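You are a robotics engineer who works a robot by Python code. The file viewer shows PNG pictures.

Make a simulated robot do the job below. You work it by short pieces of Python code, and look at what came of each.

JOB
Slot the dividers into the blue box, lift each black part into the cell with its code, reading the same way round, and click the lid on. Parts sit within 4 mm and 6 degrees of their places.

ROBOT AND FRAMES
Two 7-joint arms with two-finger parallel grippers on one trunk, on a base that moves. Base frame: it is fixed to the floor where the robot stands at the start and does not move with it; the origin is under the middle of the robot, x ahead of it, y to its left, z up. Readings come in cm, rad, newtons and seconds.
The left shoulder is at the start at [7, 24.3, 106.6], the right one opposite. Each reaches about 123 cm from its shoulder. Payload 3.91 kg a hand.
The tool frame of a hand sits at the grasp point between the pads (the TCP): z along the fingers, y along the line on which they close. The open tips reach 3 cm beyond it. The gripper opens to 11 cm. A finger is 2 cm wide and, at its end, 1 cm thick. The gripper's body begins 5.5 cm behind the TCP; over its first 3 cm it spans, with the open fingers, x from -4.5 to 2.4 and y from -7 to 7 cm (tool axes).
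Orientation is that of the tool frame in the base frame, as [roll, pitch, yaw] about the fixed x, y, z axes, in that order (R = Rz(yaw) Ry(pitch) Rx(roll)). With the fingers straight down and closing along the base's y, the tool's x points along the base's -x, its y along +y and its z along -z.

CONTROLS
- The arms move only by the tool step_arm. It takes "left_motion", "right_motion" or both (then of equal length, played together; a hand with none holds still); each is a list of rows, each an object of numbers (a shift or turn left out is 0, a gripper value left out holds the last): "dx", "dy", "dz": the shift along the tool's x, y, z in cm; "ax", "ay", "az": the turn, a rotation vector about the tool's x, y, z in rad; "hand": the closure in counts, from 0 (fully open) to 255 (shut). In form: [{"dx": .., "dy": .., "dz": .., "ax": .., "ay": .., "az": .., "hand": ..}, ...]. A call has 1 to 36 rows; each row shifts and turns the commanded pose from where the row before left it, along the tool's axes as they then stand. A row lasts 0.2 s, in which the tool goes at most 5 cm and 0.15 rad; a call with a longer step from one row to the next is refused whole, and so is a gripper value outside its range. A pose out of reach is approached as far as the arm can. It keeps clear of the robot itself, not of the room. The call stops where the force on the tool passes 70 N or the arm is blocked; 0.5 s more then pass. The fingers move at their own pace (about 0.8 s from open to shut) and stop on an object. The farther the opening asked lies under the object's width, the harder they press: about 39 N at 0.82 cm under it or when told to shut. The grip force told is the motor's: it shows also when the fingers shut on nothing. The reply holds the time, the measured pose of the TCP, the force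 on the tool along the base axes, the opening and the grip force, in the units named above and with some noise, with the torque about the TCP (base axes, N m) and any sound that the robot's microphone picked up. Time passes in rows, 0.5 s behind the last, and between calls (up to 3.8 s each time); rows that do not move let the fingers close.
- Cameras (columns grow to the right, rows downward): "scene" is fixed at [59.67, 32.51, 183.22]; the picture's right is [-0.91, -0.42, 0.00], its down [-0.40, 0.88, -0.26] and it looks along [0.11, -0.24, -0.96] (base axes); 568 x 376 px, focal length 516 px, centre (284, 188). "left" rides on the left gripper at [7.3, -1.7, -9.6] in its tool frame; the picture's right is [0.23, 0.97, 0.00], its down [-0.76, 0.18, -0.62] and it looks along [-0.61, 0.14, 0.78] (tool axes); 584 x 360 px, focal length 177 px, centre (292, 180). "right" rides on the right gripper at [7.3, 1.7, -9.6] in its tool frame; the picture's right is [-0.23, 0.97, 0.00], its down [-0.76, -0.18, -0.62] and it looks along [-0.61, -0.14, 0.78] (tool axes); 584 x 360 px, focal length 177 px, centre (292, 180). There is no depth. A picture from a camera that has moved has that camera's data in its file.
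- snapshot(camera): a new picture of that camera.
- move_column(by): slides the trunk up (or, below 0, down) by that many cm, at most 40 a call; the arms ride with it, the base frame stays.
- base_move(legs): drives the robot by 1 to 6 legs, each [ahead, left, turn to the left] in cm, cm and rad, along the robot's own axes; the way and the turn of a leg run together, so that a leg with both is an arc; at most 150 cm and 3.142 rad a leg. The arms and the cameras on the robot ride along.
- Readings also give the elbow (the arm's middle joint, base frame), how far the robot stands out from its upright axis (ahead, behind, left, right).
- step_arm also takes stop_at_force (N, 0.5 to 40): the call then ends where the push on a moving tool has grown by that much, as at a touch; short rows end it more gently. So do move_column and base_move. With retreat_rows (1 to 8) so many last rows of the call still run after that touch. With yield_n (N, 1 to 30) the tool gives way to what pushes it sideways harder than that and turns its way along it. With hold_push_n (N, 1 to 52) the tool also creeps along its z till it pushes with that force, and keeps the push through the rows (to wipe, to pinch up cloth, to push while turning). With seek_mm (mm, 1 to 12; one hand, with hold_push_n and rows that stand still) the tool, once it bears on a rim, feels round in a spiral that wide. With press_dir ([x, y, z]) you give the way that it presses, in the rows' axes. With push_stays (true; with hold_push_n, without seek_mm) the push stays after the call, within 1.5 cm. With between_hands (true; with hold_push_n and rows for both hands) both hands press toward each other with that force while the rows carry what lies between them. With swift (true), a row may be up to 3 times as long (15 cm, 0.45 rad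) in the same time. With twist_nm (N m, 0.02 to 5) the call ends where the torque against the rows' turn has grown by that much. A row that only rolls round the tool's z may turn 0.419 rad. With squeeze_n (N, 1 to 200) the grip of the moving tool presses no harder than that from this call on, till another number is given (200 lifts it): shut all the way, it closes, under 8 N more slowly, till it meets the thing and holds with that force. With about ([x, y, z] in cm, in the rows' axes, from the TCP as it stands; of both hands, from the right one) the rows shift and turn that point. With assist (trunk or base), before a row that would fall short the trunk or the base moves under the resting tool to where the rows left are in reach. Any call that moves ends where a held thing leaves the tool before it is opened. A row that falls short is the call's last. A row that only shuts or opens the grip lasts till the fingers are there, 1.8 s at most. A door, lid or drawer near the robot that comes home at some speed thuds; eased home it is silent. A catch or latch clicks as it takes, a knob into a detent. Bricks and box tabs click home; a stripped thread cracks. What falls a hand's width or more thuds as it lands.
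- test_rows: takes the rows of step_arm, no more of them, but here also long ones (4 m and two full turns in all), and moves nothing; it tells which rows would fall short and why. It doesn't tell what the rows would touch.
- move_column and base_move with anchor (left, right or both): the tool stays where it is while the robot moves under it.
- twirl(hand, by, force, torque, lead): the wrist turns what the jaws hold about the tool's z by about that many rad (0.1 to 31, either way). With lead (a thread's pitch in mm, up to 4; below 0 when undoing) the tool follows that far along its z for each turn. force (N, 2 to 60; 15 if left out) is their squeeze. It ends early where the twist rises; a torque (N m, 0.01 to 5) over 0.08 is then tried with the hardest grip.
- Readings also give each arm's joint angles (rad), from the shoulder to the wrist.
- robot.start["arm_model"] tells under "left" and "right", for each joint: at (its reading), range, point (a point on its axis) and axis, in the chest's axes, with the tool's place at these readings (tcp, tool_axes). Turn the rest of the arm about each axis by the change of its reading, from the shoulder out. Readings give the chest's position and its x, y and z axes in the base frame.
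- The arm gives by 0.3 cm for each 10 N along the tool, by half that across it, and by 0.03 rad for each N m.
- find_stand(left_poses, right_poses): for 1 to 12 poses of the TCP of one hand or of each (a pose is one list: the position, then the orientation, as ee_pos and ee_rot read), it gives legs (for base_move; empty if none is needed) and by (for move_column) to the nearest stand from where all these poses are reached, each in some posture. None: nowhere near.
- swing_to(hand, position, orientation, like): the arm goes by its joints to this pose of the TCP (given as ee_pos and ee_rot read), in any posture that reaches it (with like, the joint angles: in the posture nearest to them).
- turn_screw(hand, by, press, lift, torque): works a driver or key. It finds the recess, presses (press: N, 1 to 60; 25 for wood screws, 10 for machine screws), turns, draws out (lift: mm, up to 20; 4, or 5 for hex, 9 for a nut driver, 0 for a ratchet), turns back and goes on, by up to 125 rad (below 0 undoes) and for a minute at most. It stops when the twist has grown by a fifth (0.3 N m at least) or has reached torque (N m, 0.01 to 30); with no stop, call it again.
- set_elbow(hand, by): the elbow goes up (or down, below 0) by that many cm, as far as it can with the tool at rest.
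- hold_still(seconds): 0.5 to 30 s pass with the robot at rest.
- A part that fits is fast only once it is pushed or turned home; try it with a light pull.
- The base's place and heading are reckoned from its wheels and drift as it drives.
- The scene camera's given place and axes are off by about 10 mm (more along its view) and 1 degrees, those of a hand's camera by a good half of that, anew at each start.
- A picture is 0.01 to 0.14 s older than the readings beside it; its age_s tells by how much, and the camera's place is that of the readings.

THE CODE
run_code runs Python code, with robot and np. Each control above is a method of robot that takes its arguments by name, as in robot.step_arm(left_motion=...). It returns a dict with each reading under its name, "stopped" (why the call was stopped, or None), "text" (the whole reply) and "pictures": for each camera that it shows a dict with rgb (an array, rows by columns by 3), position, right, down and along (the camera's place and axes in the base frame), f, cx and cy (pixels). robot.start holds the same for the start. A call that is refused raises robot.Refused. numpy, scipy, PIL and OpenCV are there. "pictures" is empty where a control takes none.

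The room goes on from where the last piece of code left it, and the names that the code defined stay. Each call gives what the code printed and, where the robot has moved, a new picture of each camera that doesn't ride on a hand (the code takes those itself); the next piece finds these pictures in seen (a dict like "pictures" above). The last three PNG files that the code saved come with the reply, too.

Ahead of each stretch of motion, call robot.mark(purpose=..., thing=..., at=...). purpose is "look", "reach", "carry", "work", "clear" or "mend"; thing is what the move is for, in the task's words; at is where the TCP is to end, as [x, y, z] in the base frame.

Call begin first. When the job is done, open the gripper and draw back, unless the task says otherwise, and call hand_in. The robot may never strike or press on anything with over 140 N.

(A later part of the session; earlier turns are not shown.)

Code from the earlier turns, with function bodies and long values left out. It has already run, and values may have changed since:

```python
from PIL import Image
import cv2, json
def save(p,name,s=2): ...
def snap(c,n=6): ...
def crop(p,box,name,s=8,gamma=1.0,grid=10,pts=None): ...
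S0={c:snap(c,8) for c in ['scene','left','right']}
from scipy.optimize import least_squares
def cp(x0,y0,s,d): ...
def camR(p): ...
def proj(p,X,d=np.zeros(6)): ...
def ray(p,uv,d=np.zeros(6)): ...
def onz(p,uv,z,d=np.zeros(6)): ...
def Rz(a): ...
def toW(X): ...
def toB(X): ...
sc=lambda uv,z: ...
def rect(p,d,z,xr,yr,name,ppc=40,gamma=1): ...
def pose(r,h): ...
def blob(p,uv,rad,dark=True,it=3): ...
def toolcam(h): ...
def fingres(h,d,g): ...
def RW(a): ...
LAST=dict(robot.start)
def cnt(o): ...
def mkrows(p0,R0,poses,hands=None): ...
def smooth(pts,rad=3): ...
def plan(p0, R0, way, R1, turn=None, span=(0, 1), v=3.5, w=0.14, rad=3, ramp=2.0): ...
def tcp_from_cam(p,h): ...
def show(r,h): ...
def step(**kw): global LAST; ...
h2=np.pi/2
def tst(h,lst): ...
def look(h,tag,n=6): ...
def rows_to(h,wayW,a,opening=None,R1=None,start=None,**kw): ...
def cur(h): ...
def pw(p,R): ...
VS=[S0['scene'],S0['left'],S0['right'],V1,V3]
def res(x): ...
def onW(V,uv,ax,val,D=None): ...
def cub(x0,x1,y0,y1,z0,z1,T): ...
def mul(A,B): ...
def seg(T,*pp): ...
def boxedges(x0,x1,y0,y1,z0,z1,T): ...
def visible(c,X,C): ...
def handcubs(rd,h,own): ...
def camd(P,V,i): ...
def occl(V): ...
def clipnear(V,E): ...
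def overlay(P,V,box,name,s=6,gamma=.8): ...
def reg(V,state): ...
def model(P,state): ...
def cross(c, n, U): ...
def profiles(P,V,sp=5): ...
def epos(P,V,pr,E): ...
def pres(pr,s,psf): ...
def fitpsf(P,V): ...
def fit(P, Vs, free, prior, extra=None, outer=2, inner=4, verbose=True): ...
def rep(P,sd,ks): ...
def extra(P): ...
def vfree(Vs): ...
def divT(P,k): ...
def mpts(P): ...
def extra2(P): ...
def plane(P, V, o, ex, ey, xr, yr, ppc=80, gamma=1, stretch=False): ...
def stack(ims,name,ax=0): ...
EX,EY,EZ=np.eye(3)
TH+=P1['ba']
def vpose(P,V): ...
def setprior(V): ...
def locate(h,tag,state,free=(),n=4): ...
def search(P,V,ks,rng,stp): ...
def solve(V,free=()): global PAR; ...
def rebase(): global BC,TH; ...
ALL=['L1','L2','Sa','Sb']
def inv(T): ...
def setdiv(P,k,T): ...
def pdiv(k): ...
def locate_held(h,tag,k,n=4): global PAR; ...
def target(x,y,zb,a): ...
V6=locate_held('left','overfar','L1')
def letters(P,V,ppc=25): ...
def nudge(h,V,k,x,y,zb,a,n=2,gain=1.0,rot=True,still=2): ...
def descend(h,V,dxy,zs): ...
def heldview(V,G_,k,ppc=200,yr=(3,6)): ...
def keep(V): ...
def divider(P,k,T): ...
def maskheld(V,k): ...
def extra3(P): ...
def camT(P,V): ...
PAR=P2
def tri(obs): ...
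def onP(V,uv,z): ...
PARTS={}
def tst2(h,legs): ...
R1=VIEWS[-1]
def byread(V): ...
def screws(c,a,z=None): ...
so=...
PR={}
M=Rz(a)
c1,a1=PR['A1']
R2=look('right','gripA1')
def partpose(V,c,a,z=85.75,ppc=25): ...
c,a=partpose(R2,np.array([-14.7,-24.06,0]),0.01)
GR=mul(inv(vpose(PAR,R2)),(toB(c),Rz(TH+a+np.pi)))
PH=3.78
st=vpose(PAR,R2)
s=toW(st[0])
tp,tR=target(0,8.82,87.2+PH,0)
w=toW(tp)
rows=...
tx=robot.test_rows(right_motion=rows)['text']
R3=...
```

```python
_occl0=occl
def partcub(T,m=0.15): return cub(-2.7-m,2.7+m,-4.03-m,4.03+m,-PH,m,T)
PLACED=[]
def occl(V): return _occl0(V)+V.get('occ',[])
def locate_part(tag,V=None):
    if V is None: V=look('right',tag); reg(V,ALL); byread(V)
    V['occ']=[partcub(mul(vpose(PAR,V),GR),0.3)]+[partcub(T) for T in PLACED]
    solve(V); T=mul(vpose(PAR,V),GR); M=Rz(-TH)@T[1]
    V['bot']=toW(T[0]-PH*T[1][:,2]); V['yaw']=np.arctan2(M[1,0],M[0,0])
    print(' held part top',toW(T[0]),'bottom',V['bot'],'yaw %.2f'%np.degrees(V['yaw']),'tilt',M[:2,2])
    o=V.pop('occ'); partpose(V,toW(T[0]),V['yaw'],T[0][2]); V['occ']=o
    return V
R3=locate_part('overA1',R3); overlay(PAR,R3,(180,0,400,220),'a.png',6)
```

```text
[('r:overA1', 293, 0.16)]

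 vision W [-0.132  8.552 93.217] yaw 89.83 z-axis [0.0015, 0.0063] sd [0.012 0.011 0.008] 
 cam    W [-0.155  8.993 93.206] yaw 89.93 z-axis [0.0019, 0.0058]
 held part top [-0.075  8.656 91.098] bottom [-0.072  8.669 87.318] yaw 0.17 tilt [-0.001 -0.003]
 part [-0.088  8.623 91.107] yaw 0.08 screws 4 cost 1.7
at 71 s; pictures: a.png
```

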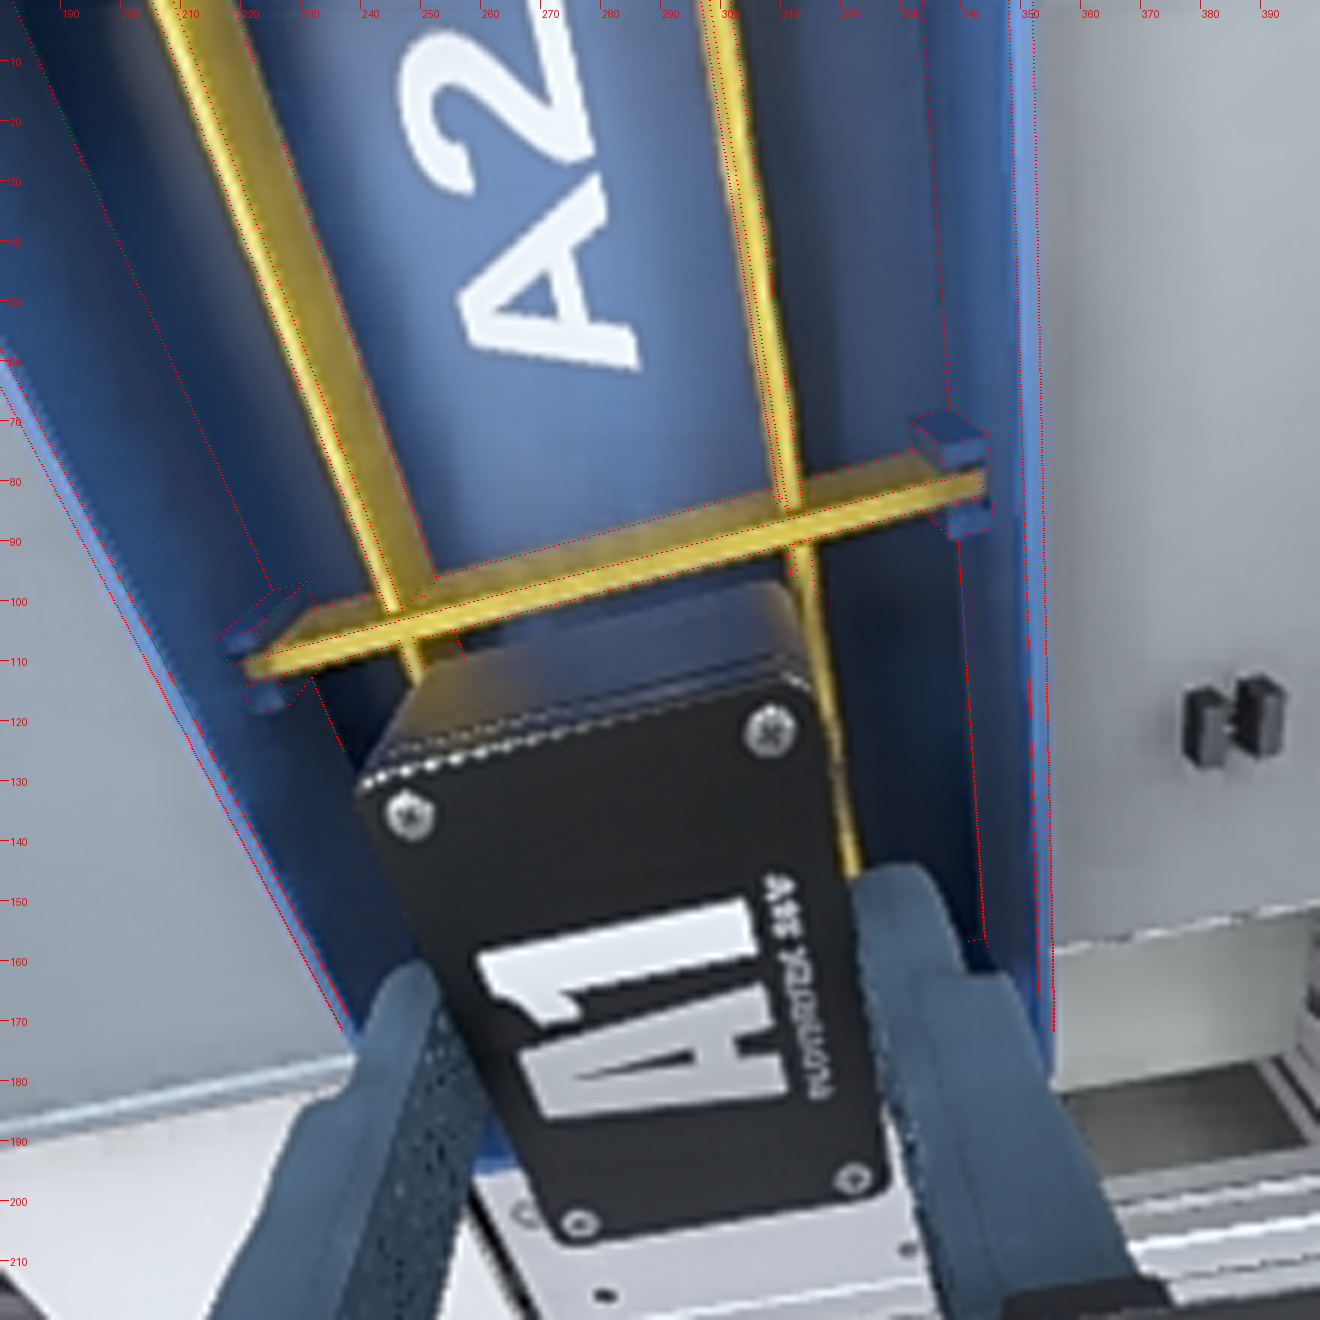

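```python
def lowerpart(V,y):
    b=V['bot']; H=b[2]-82.97
    zs=list(np.linspace(0,H-0.4,int(np.ceil((H-0.4)/0.48))+1)[1:])+[H-0.1,H+0.1,H+0.25,H+0.4,H+0.55]
    return step(right_motion=descend('right',V,[-0.01-b[0],y-b[1]],zs),stop_at_force=5)
r=lowerpart(R3,8.82)
R4=locate_part('inA1'); overlay(PAR,R4,(160,0,420,220),'a.png',6)
```

```text
right W [-0.087  8.949 89.13 ] yaw 89.74 z-axis W [0.0006, 0.006] F_W [-0.409  1.328 -0.6  ] T_W [-0.015  0.024  0.   ] open 5.38 grip 38.7 stopped stopped in row 12 (right hand): the force on the tool changed by as much as was asked; the commanded pose now lies on the row's line, as far along as the tool got t 73.7
{"right joints allow a turn about the tool's z of": [0.698, -5.585], 'stopped in row 12 (right hand)': "the force on the tool changed by as much as was asked; the commanded pose now lies on the row's line, as far along as the tool got"}
inA1 cam-derived TCP minus reading [-0.048  0.128 -0.053] [0.0002, -0.0013, 0.0008]
[('r:inA1', 375, 0.16)]

 vision W [-0.081  8.72  89.038] yaw 89.81 z-axis [0.0017, 0.0063] sd [0.009 0.007 0.005] 
 cam    W [-0.105  9.084 89.077] yaw 89.79 z-axis [0.0019, 0.0059]
 held part top [-0.024  8.824 86.919] bottom [-0.02   8.837 83.139] yaw 0.15 tilt [-0.001 -0.004]
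 part [-0.036  8.79  86.927] yaw 0.07 screws 4 cost 1.7
at 74 s; pictures: scene, a.png
```

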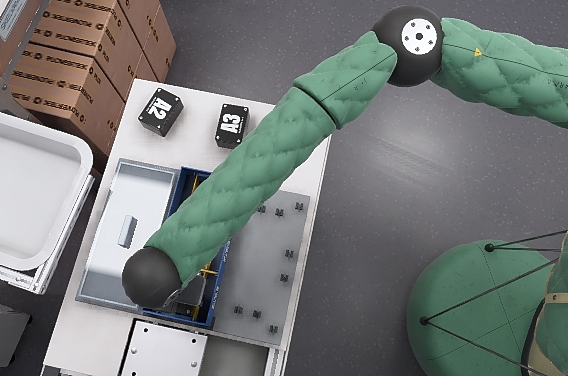

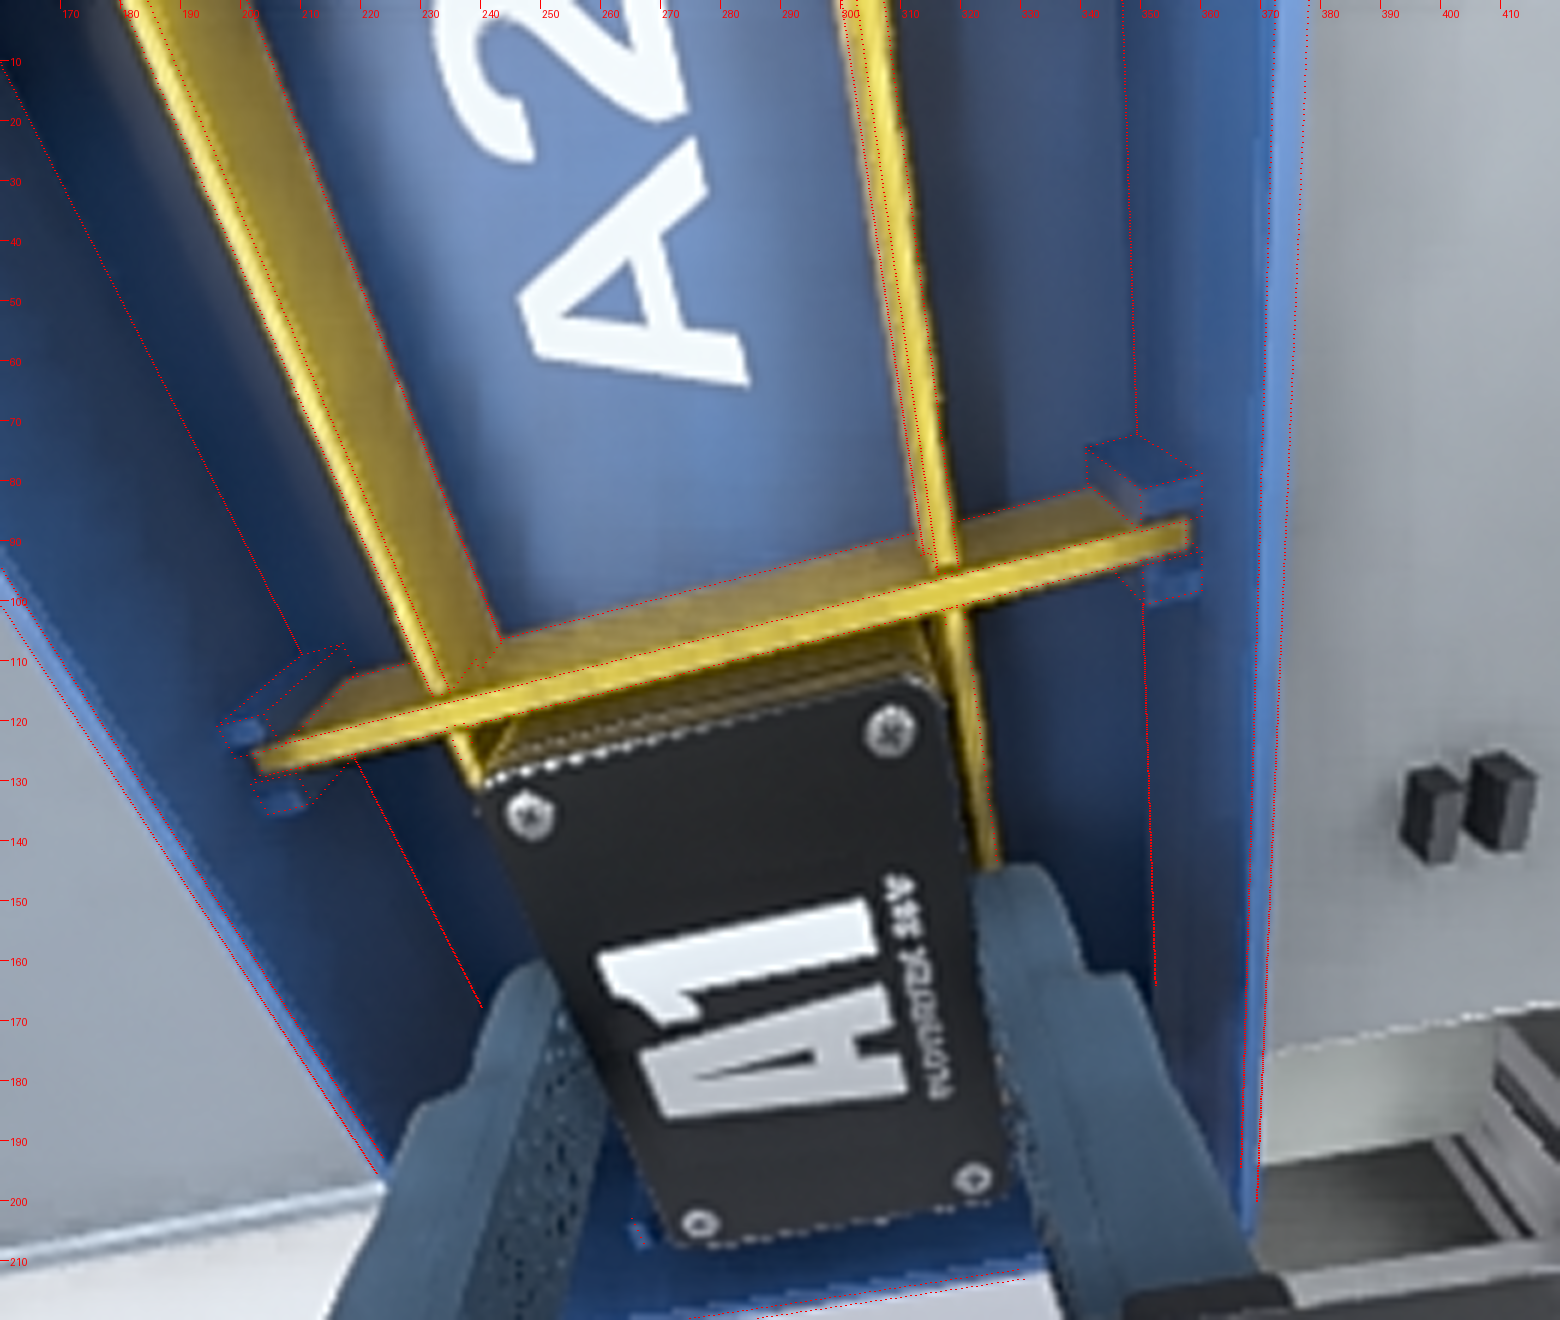

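```python
PLACED.append((toB([0,8.8,86.9]),Rz(TH))); PH=3.9
st=vpose(PAR,R4); s=toW(st[0]); c,a=PARTS['A2']; c=c+[-0.1,0.0,0]
robot.mark(purpose='clear',thing='black part A1',at=st[0].tolist())
r=step(right_motion=[dict(hand=cnt(7.0))])
R5=locate_part('freeA1')
robot.mark(purpose='reach',thing='black part A2',at=toB([c[0],c[1],87.7]).tolist())
rows=rows_to('right',[[s[0],s[1],94.5],[c[0],c[1],94.5],[c[0],c[1],91]],h2+a,start=st,v=4.5,rad=3,span=(0.15,0.9))+[{},{}]
tx=robot.test_rows(right_motion=rows)['text']; print(len(rows),tx); assert tx.startswith('every')
r=step(right_motion=rows)
R6=look('right','aboveA2'); reg(R6,ALL); byread(R6); print(pw(*vpose(PAR,R6)))
c,a=partpose(R6,c,a); crop(R6,(130,0,584,250),'a.png',3,0.7,pts=R6['scr'])
```

```text
right W [-0.054  8.869 88.98 ] yaw 89.74 z-axis W [0.0006, 0.006] F_W [-0.172  0.143  0.9  ] T_W [ 0.013 -0.034  0.01 ] open 7.01 grip 0.1 stopped None t 74.3
{'left_mean force': [0.09, 0.07, 0.07], 'right_mean force': [0.02, -0.4, 0.02], "right joints allow a turn about the tool's z of": [0.698, -5.585]}
freeA1 cam-derived TCP minus reading [-0.025  0.082  0.144] [-0.0016, -0.0004, 0.0019]
[('r:freeA1', 367, 0.16)]

 vision W [-0.019  8.672 89.047] yaw 89.81 z-axis [0.0013, 0.0056] sd [0.01  0.007 0.005] 
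 cam    W [-0.06   8.955 89.124] yaw 89.85 z-axis [0.0006, 0.0044]
 held part top [ 0.038  8.775 86.927] bottom [ 0.041  8.786 83.027] yaw 0.15 tilt [-0.001 -0.003]
 part [ 0.032  8.75  86.901] yaw 0.05 screws 4 cost 0.8
14 every row is in reach
right W [ 14.057 -25.312  90.84 ] yaw 73.76 z-axis W [-0.0028, -0.0002] F_W [-0.032 -1.019  0.4  ] T_W [ 0.027 -0.017  0.   ] open 7.01 grip 0.0 stopped None t 77.6
{'left_mean force': [0.23, -0.06, 0.04], 'right_mean force': [0.29, -0.07, -0.12], "right joints allow a turn about the tool's z of": [0.698, -5.236]}
aboveA2 cam-derived TCP minus reading [-0.032  0.041  0.063] [0.0015, -0.0021, -0.0003]
W [ 14.046 -25.288  90.871] yaw 73.75 z-axis [-0.0016, 0.0002]
 part [ 14.269 -25.272  85.694] yaw -16.11 screws 4 cost 0.8
at 78 s; pictures: scene, a.png
```

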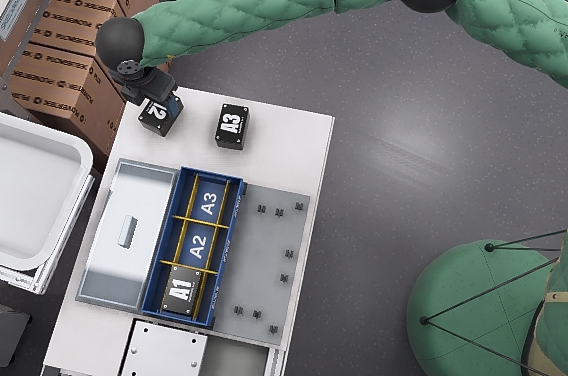

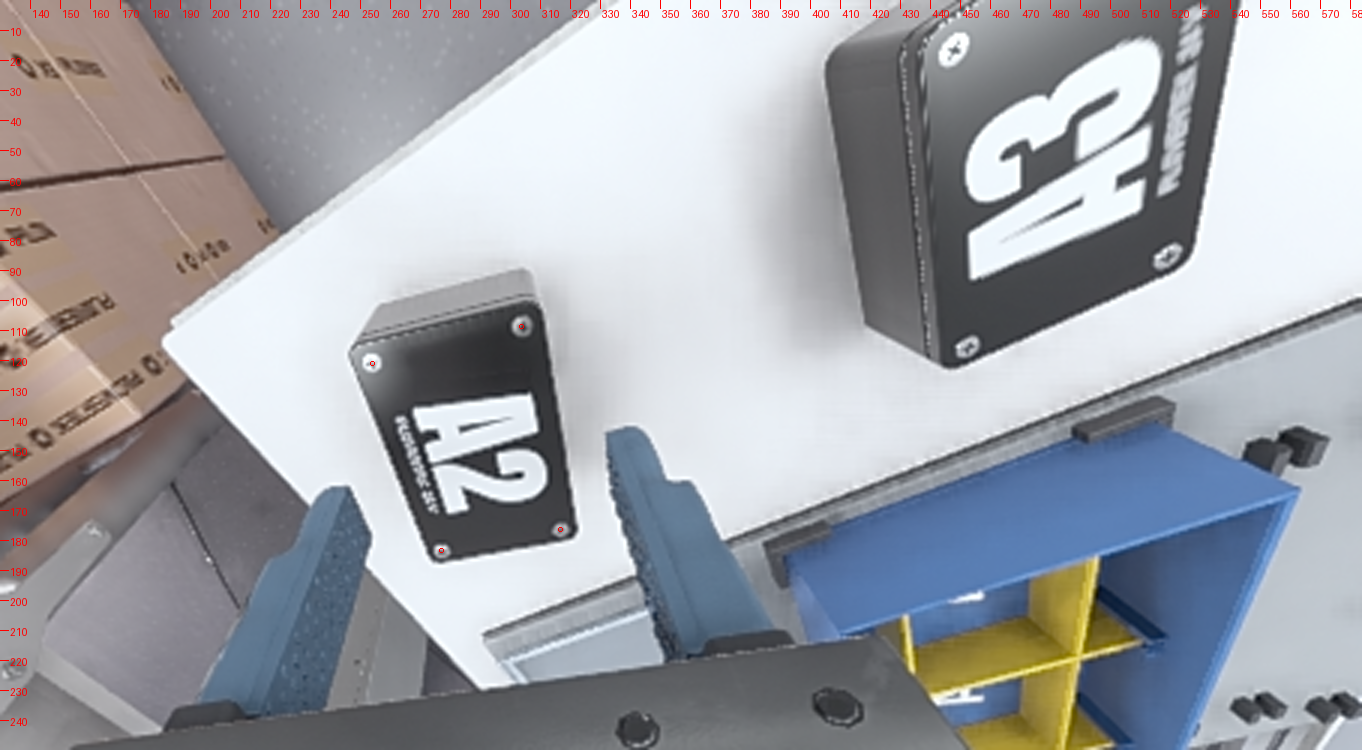

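```python
g=c+0.045*(Rz(-TH)@RW(h2+a))[:,1]+[0,0,2.0]
r=step(right_motion=rows_to('right',[g],h2+a,start=vpose(PAR,R6),v=2)+[{},dict(hand=255)])
R7=look('right','gripA2'); reg(R7,ALL); byread(R7); print(pw(*vpose(PAR,R7)))
c,a=partpose(R7,c,a)
GR=mul(inv(vpose(PAR,R7)),(toB(c),Rz(TH+a+np.pi))); print(GR)
crop(R7,(180,0,450,250),'b.png',3,0.7,pts=R7['scr'])
assert R7['cost']<12 and 5.1<r['right_opening']<5.6 and GR[0][2]<2.3
st=vpose(PAR,R7); s=toW(st[0])
tp,tR=target(0,0,87.8+PH,0); w=toW(tp); print(pw(tp,tR))
rows=rows_to('right',[[s[0],s[1],96.3],[w[0],w[1],96.3],w],0,R1=tR,start=st,turn=np.radians(196),v=3.5,rad=3,span=(0.07,0.94))+[{},{}]
tx=robot.test_rows(right_motion=rows)['text']; print(len(rows),tx); assert tx.startswith('every')
robot.mark(purpose='carry',thing='black part A2',at=target(0,0,83+PH,0)[0].tolist())
r=step(right_motion=rows)
R8=locate_part('overA2'); overlay(PAR,R8,(160,0,440,230),'a.png',5)
```

```text
right W [ 14.312 -25.453  87.8  ] yaw 74.05 z-axis W [-0.0004, 0.0001] F_W [ 0.321 -0.383  0.4  ] T_W [-0.001  0.041  0.   ] open 5.39 grip 39.0 stopped None t 79.8
{'left_mean force': [-0.04, -0.11, 0.2], 'right_mean force': [0.21, 0.16, -0.07], "right joints allow a turn about the tool's z of": [0.698, -5.236]}
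gripA2 cam-derived TCP minus reading [-0.214  0.283  0.036] [0.0023, 0.0, 0.002]
W [ 14.24  -25.292  87.818] yaw 74.10 z-axis [-0.0001, 0.0012]
 part [ 14.274 -25.332  85.682] yaw -16.21 screws 4 cost 0.4
(array([ 0.032, -0.045,  2.136]), array([[-0.005,  1.   , -0.001],
       [ 1.   ,  0.005,  0.   ],
       [ 0.   , -0.001, -1.   ]]))
W [ 0.044 -0.029 93.836] yaw -89.69 z-axis [0.0005, -0.0011]
30 every row is in reach
right W [ 0.113 -0.052 93.74 ] yaw -89.72 z-axis W [0.0046, -0.003] F_W [-0.682  0.159 -0.3  ] T_W [0.007 0.029 0.02 ] open 5.39 grip 39.3 stopped None t 85.9
{'left_mean force': [0.06, 0.01, -0.11], 'right_mean force': [-0.04, 0.27, -0.43], "right joints allow a turn about the tool's z of": [3.665, -2.269]}
overA2 cam-derived TCP minus reading [-0.2   -0.137  0.142] [-0.001, 0.0018, 0.0001]
[('r:overA2', 180, 0.14)]

 vision W [ 0.135 -0.105 93.706] yaw -89.70 z-axis [0.0044, -0.0032] sd [0.013 0.011 0.008] 
 cam    W [-0.113 -0.14  93.882] yaw -89.71 z-axis [0.0026, -0.0036]
 held part top [ 0.099 -0.081 91.57 ] bottom [ 0.115 -0.089 87.67 ] yaw -0.01 tilt [-0.004  0.002]
 part [ 0.099 -0.067 91.615] yaw -0.11 screws 4 cost 0.6
at 86 s; pictures: scene, b.png, a.png
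```

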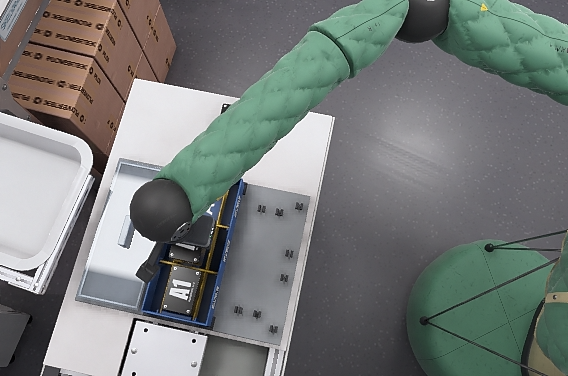

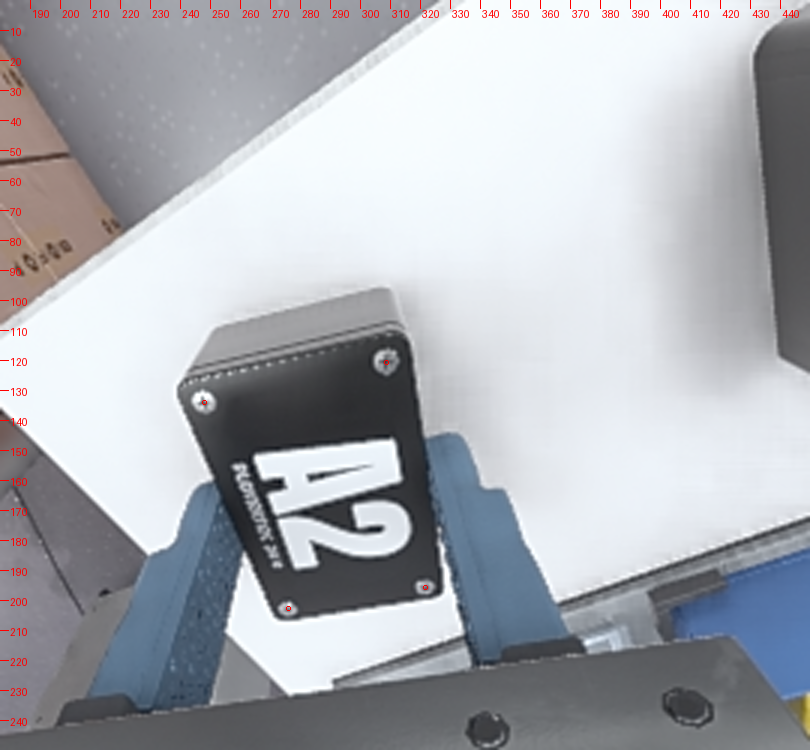

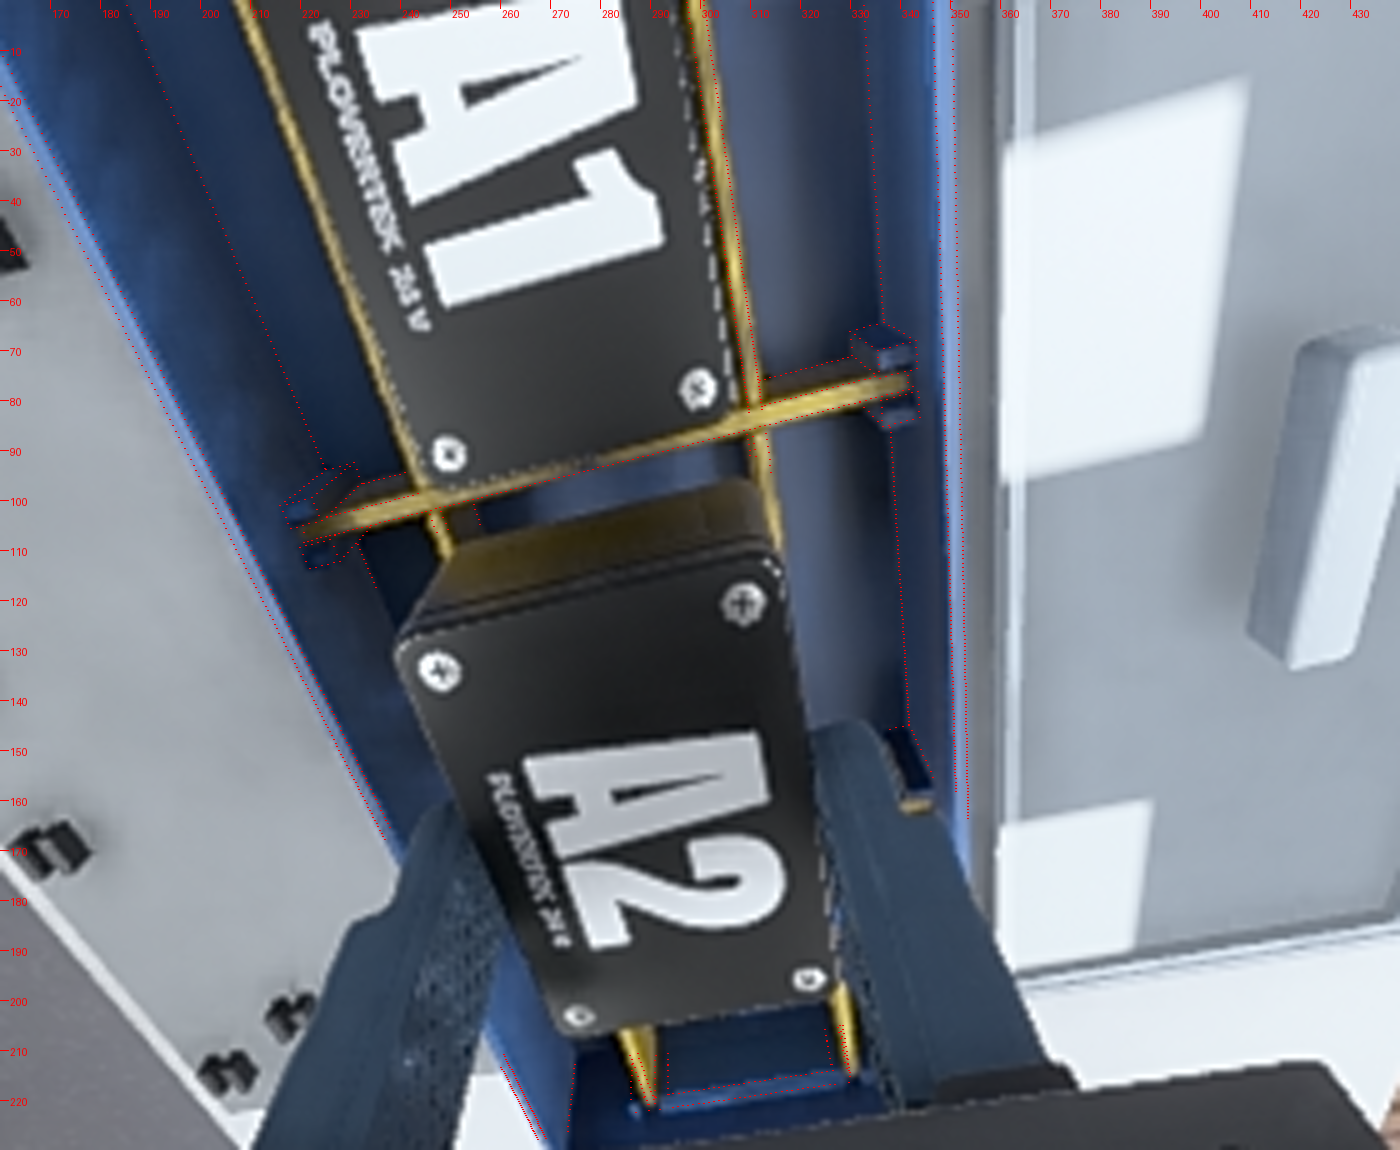

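```python
r=lowerpart(R8,0.0)
R9=locate_part('inA2'); overlay(PAR,R9,(160,0,500,230),'a.png',4)
```

```text
right W [ 0.015 -0.163 88.88 ] yaw -89.77 z-axis W [0.0026, -0.001] F_W [-0.545  0.743  1.3  ] T_W [0.077 0.023 0.01 ] open 5.39 grip 39.5 stopped stopped in row 14 (right hand): the force on the tool changed by as much as was asked; the commanded pose now lies on the row's line, as far along as the tool got t 89.2
{"right joints allow a turn about the tool's z of": [3.665, -2.269], 'stopped in row 14 (right hand)': "the force on the tool changed by as much as was asked; the commanded pose now lies on the row's line, as far along as the tool got"}
inA2 cam-derived TCP minus reading [-0.05  -0.034  0.115] [0.001, 0.0007, -0.0]
[('r:inA2', 234, 0.13)]

 vision W [ 0.1   -0.084 89.006] yaw -89.74 z-axis [0.0027, -0.0012] sd [0.011 0.008 0.005] 
 cam    W [-0.042 -0.184 88.995] yaw -89.77 z-axis [0.0022, 0.0001]
 held part top [ 0.061 -0.055 86.87 ] bottom [ 0.069 -0.055 82.97 ] yaw -0.05 tilt [-0.002  0.   ]
 part [ 0.06  -0.041 86.915] yaw -0.16 screws 4 cost 0.6
at 89 s; pictures: scene, a.png
```

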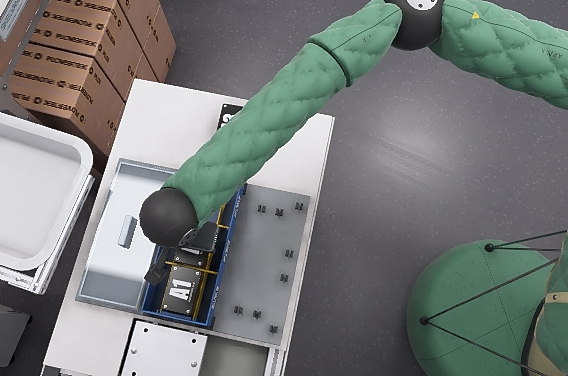

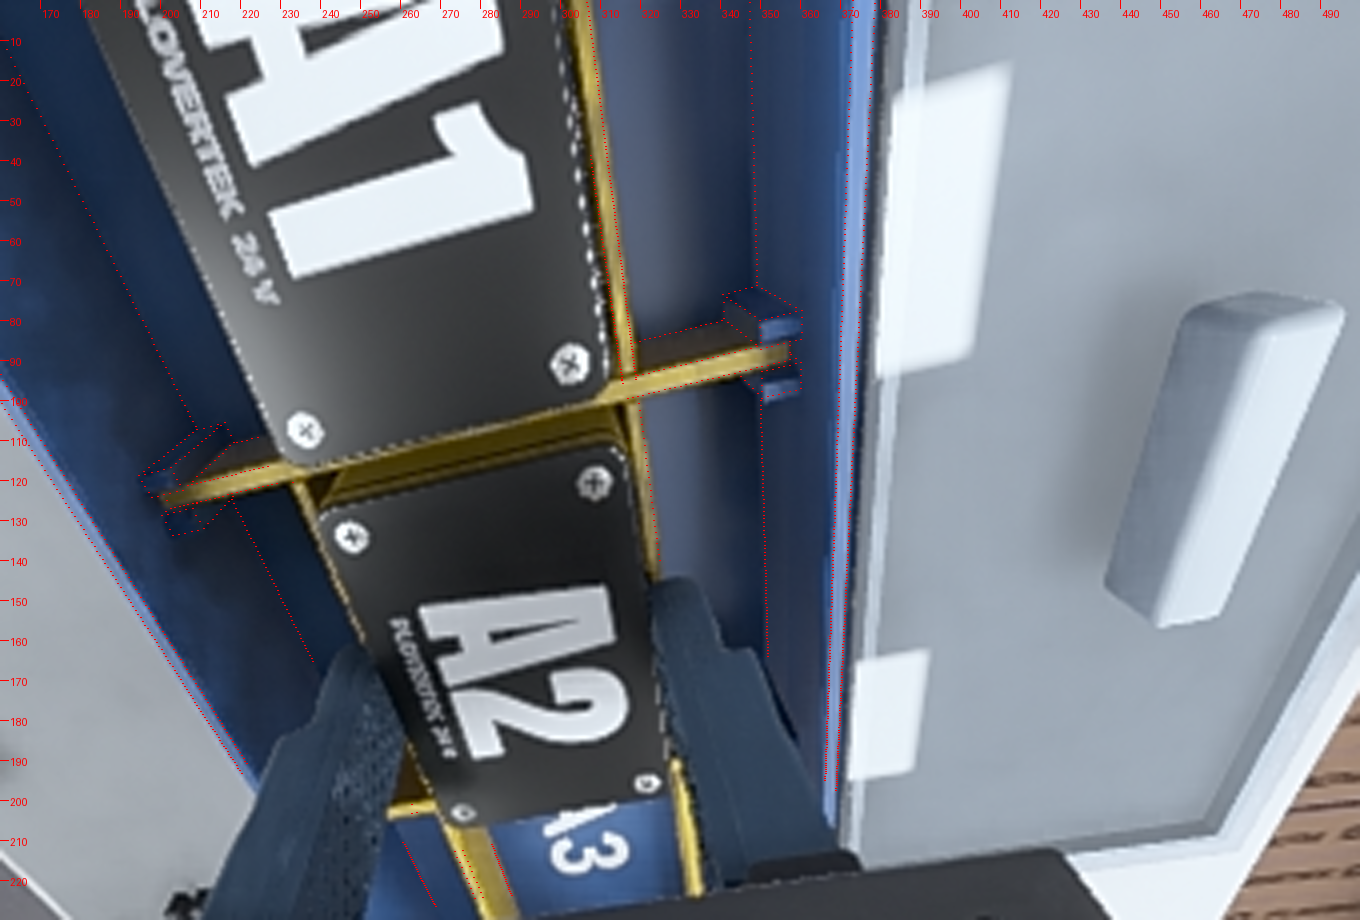

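```python
PLACED.append((toB([0.05,-0.04,86.9]),Rz(TH)))
st=vpose(PAR,R9); s=toW(st[0]); c,a=PR['A3']; c=np.array([-1.15,-25.42,85.72])
robot.mark(purpose='clear',thing='black part A2',at=st[0].tolist())
r=step(right_motion=[dict(hand=cnt(7.0))])
g=c+[0.045,0,2.0]
robot.mark(purpose='reach',thing='black part A3',at=toB(g).tolist())
rows=rows_to('right',[[s[0],s[1],94],[g[0],g[1],94],g],-h2+a,start=st,v=3.5,rad=3)+[{},{}]
tx=robot.test_rows(right_motion=rows)['text']; print(len(rows),tx); assert tx.startswith('every')
r=step(right_motion=rows)
R10=look('right','atA3'); reg(R10,ALL); byread(R10); print(pw(*vpose(PAR,R10)))
c,a=partpose(R10,c,a); crop(R10,(130,0,584,250),'a.png',3,0.7,pts=R10['scr'])
```

```text
right W [ 0.032 -0.177 88.89 ] yaw -89.77 z-axis W [0.0016, -0.003] F_W [-0.068 -0.292 -0.2  ] T_W [ 0.022  0.005 -0.01 ] open 7.01 grip 0.1 stopped None t 90.0
{'left_mean force': [0.33, 0.05, 0.2], 'right_mean force': [-0.25, 0.0, 0.35], "right joints allow a turn about the tool's z of": [3.665, -2.269]}
14 every row is in reach
right W [ -1.053 -25.421  87.88 ] yaw -88.97 z-axis W [-0.0026, -0.0] F_W [0.  0.  0.4] T_W [0.012 0.007 0.03 ] open 7.01 grip 0.1 stopped None t 92.9
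{'left_mean force': [-0.21, 0.49, -0.06], 'right_mean force': [-0.09, 0.28, -0.45], "right joints allow a turn about the tool's z of": [3.84, -2.094]}
atA3 cam-derived TCP minus reading [-0.128 -0.024 -0.106] [-0.0, 0.0006, 0.0035]
W [ -1.119 -25.418  87.827] yaw -88.87 z-axis [-0.0029, 0.0]
 part [ -1.164 -25.409  85.722] yaw 1.63 screws 4 cost 0.8
at 93 s; pictures: scene, a.png
```

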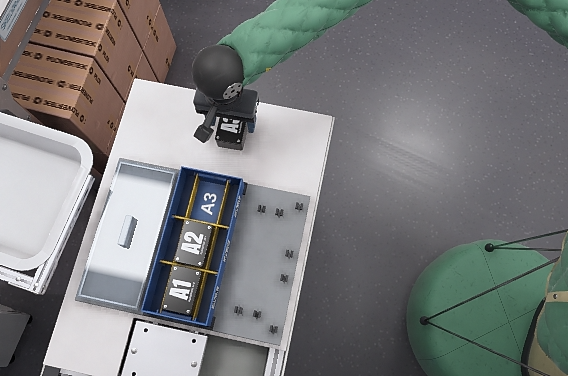

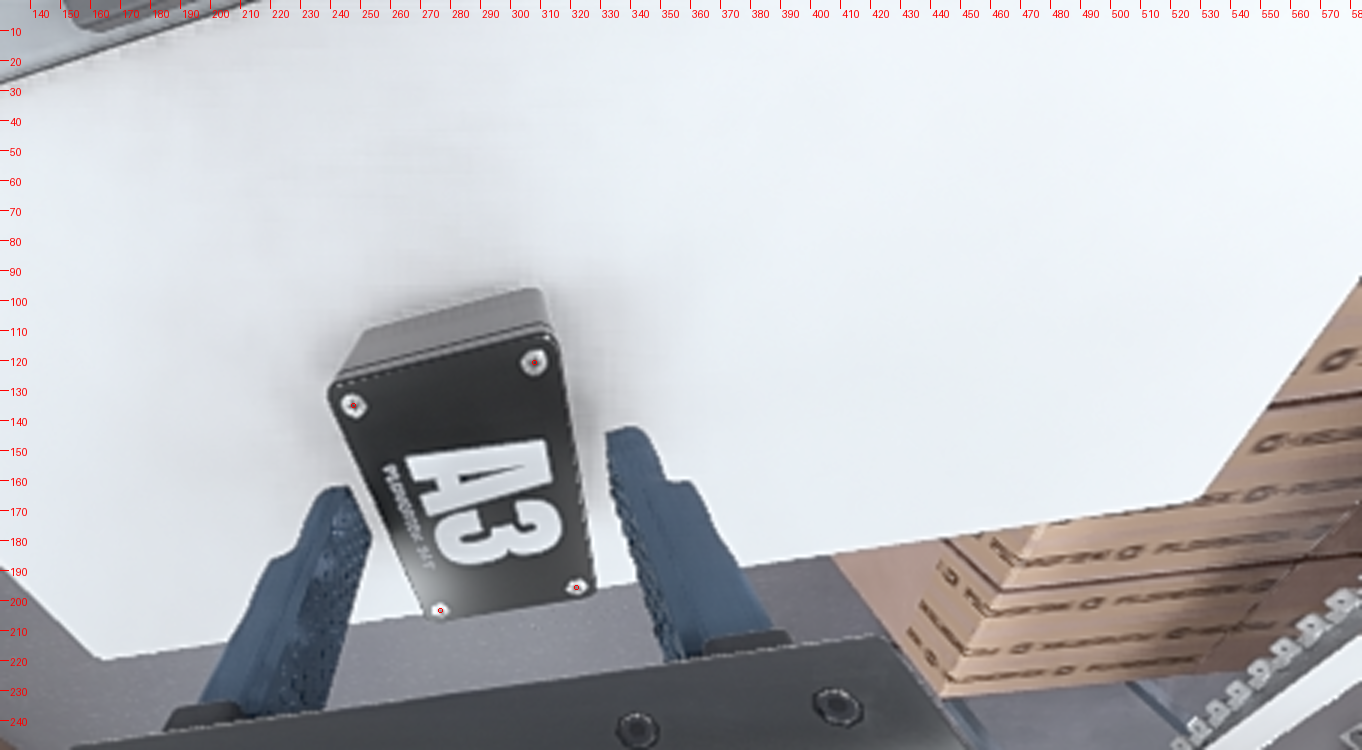

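```python
r=step(right_motion=[dict(hand=255)])
R11=look('right','gripA3'); reg(R11,ALL); byread(R11); print(pw(*vpose(PAR,R11)))
c,a=partpose(R11,c,a)
GR=mul(inv(vpose(PAR,R11)),(toB(c),Rz(TH+a))); print(GR)
assert R11['cost']<12 and 5.1<r['right_opening']<5.6 and GR[0][2]<2.3
st=vpose(PAR,R11); s=toW(st[0])
tp,tR=target(-0.02,-8.8,87.8+PH,0); w=toW(tp); print(pw(tp,tR))
rows=rows_to('right',[[s[0],s[1],96.3],[w[0],w[1],96.3],w],0,R1=tR,start=st,v=3,rad=2.5)+[{},{}]
tx=robot.test_rows(right_motion=rows)['text']; print(len(rows),tx); assert tx.startswith('every')
robot.mark(purpose='carry',thing='black part A3',at=target(0,-8.8,83+PH,0)[0].tolist())
r=step(right_motion=rows)
R12=locate_part('overA3'); overlay(PAR,R12,(160,0,440,230),'a.png',5)
```

```text
right W [ -1.075 -25.385  87.76 ] yaw -88.86 z-axis W [-0.0085, -0.0032] F_W [-0.399 -0.831 -0.1  ] T_W [ 0.005 -0.022 -0.01 ] open 5.4 grip 38.6 stopped None t 94.0
{'left_mean force': [0.23, 0.15, 0.2], 'right_mean force': [0.02, 0.07, 0.24], "right joints allow a turn about the tool's z of": [3.84, -2.094]}
gripA3 cam-derived TCP minus reading [-0.075 -0.059  0.069] [-0.0002, -0.0006, 0.0001]
W [ -1.118 -25.405  87.795] yaw -88.85 z-axis [-0.0083, -0.0034]
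 part [ -1.182 -25.451  85.747] yaw 1.38 screws 4 cost 0.3
(array([-0.038, -0.047,  2.048]), array([[ 0.004,  1.   , -0.003],
       [ 1.   , -0.004, -0.008],
       [-0.008, -0.003, -1.   ]]))
W [ 0.045 -8.756 93.748] yaw -90.24 z-axis [-0.0083, -0.0032]
13 every row is in reach
right W [-0.022 -8.77  93.89 ] yaw -90.29 z-axis W [-0.0036, -0.004] F_W [-0.24  -0.149 -1.2  ] T_W [-0.007  0.012  0.03 ] open 5.4 grip 38.9 stopped None t 96.8
{'left_mean force': [-0.28, -0.31, 0.23], 'right_mean force': [-0.27, 0.29, -0.73], "right joints allow a turn about the tool's z of": [3.665, -2.269]}
overA3 cam-derived TCP minus reading [-0.073 -0.079 -0.01 ] [-0.0005, 0.0001, 0.0]
[('r:overA3', 172, 0.14)]

 vision W [ 0.094 -8.698 93.856] yaw -90.29 z-axis [-0.0028, -0.0048] sd [0.013 0.012 0.009] 
 cam    W [-0.111 -8.83  93.88 ] yaw -90.29 z-axis [-0.0038, -0.0045]
 held part top [ 0.041 -8.746 91.808] bottom [ 0.062 -8.753 87.908] yaw -0.05 tilt [-0.006  0.002]
 part [ 0.041 -8.746 91.808] yaw -0.05 screws 4 cost 0.0
at 97 s; pictures: scene, a.png
```

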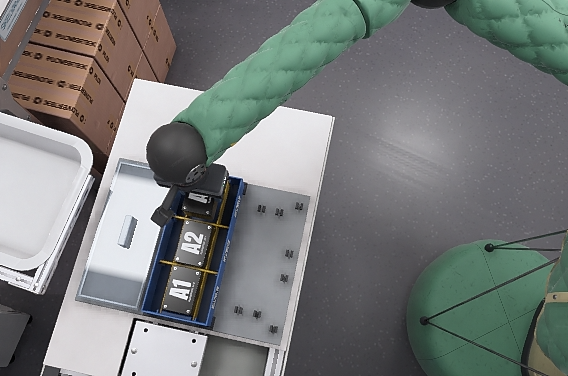

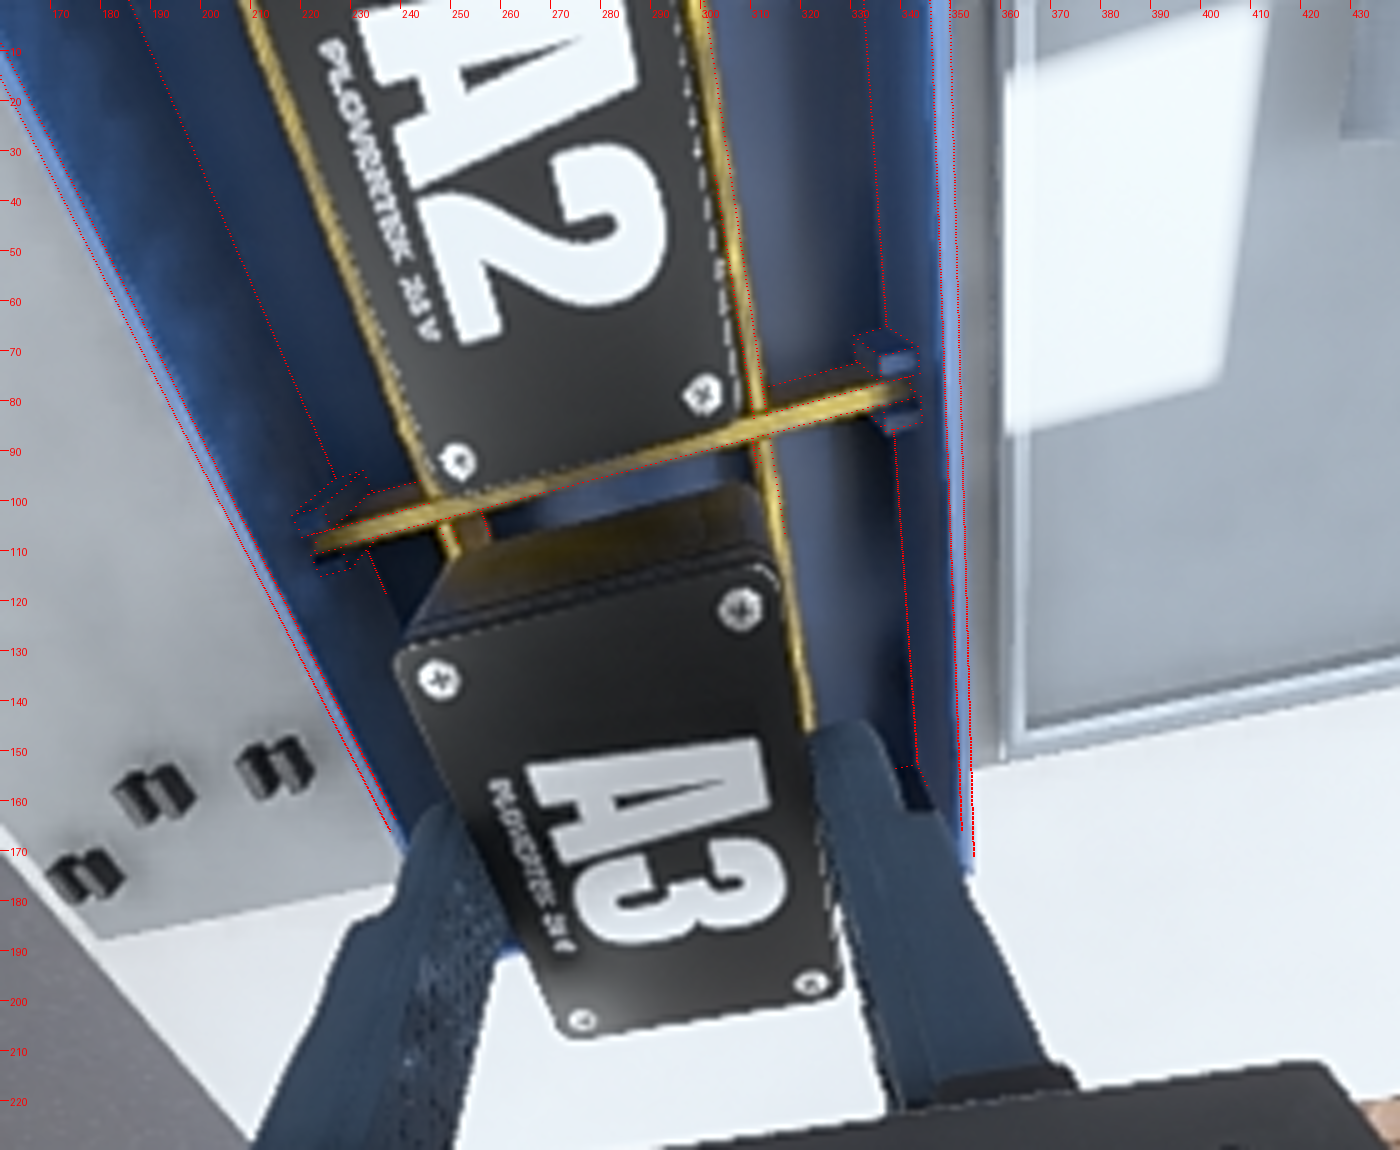

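```python
r=lowerpart(R12,-8.78)
R13=locate_part('inA3'); overlay(PAR,R13,(160,0,560,230),'a.png',4)
stack([plane(PAR,V,[0,0,83.4],-EY,EX,(-16,16),(6,22),28,1.5) for V in (S0['scene'],R9,R8)],'b0.png')
stack([plane(PAR,V,[0,0,83.4],-EY,EX,(-16,16),(6,22),28,1.5) for V in (R3,R12,V6)],'b1.png')
stack([np.array(Image.open('b0.png')),np.array(Image.open('b1.png'))],'b.png',1)
tst2('right',[([0,-8.8,94],-h2,1),([14,0,94],-h2,6),([14,0,86.5],-h2,2),([14,0,93],-h2,2),([0,0,93],-h2,3),([0,0,90],-h2,1)]); print(LAST['right_joint angles'])
```

```text
right W [-0.212 -8.705 89.01 ] yaw -90.29 z-axis W [-0.0056, -0.004] F_W [ 0.286  0.344 -0.7  ] T_W [0.009 0.039 0.01 ] open 5.4 grip 39.4 stopped stopped in row 14 (right hand): the force on the tool changed by as much as was asked; the commanded pose now lies on the row's line, as far along as the tool got t 100.0
{"right joints allow a turn about the tool's z of": [3.665, -2.269], 'stopped in row 14 (right hand)': "the force on the tool changed by as much as was asked; the commanded pose now lies on the row's line, as far along as the tool got"}
inA3 cam-derived TCP minus reading [-0.101 -0.043  0.011] [-0.0015, -0.001, 0.0001]
[('r:inA3', 247, 0.14)]

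 vision W [-0.077 -8.71  89.007] yaw -90.28 z-axis [-0.0045, -0.0063] sd [0.01  0.008 0.005] 
 cam    W [-0.321 -8.724 89.021] yaw -90.28 z-axis [-0.005, -0.0057]
 held part top [-0.134 -8.76  86.959] bottom [-0.119 -8.772 83.059] yaw -0.04 tilt [-0.004  0.003]
 part [-0.134 -8.76  86.959] yaw -0.04 screws 4 cost 0.0
right every row is in reach
[1.665, 0.169, -1.662, 1.363, -1.47, 1.515, -0.607]
at 100 s; pictures: scene, b0.png, b1.png, b.png
```

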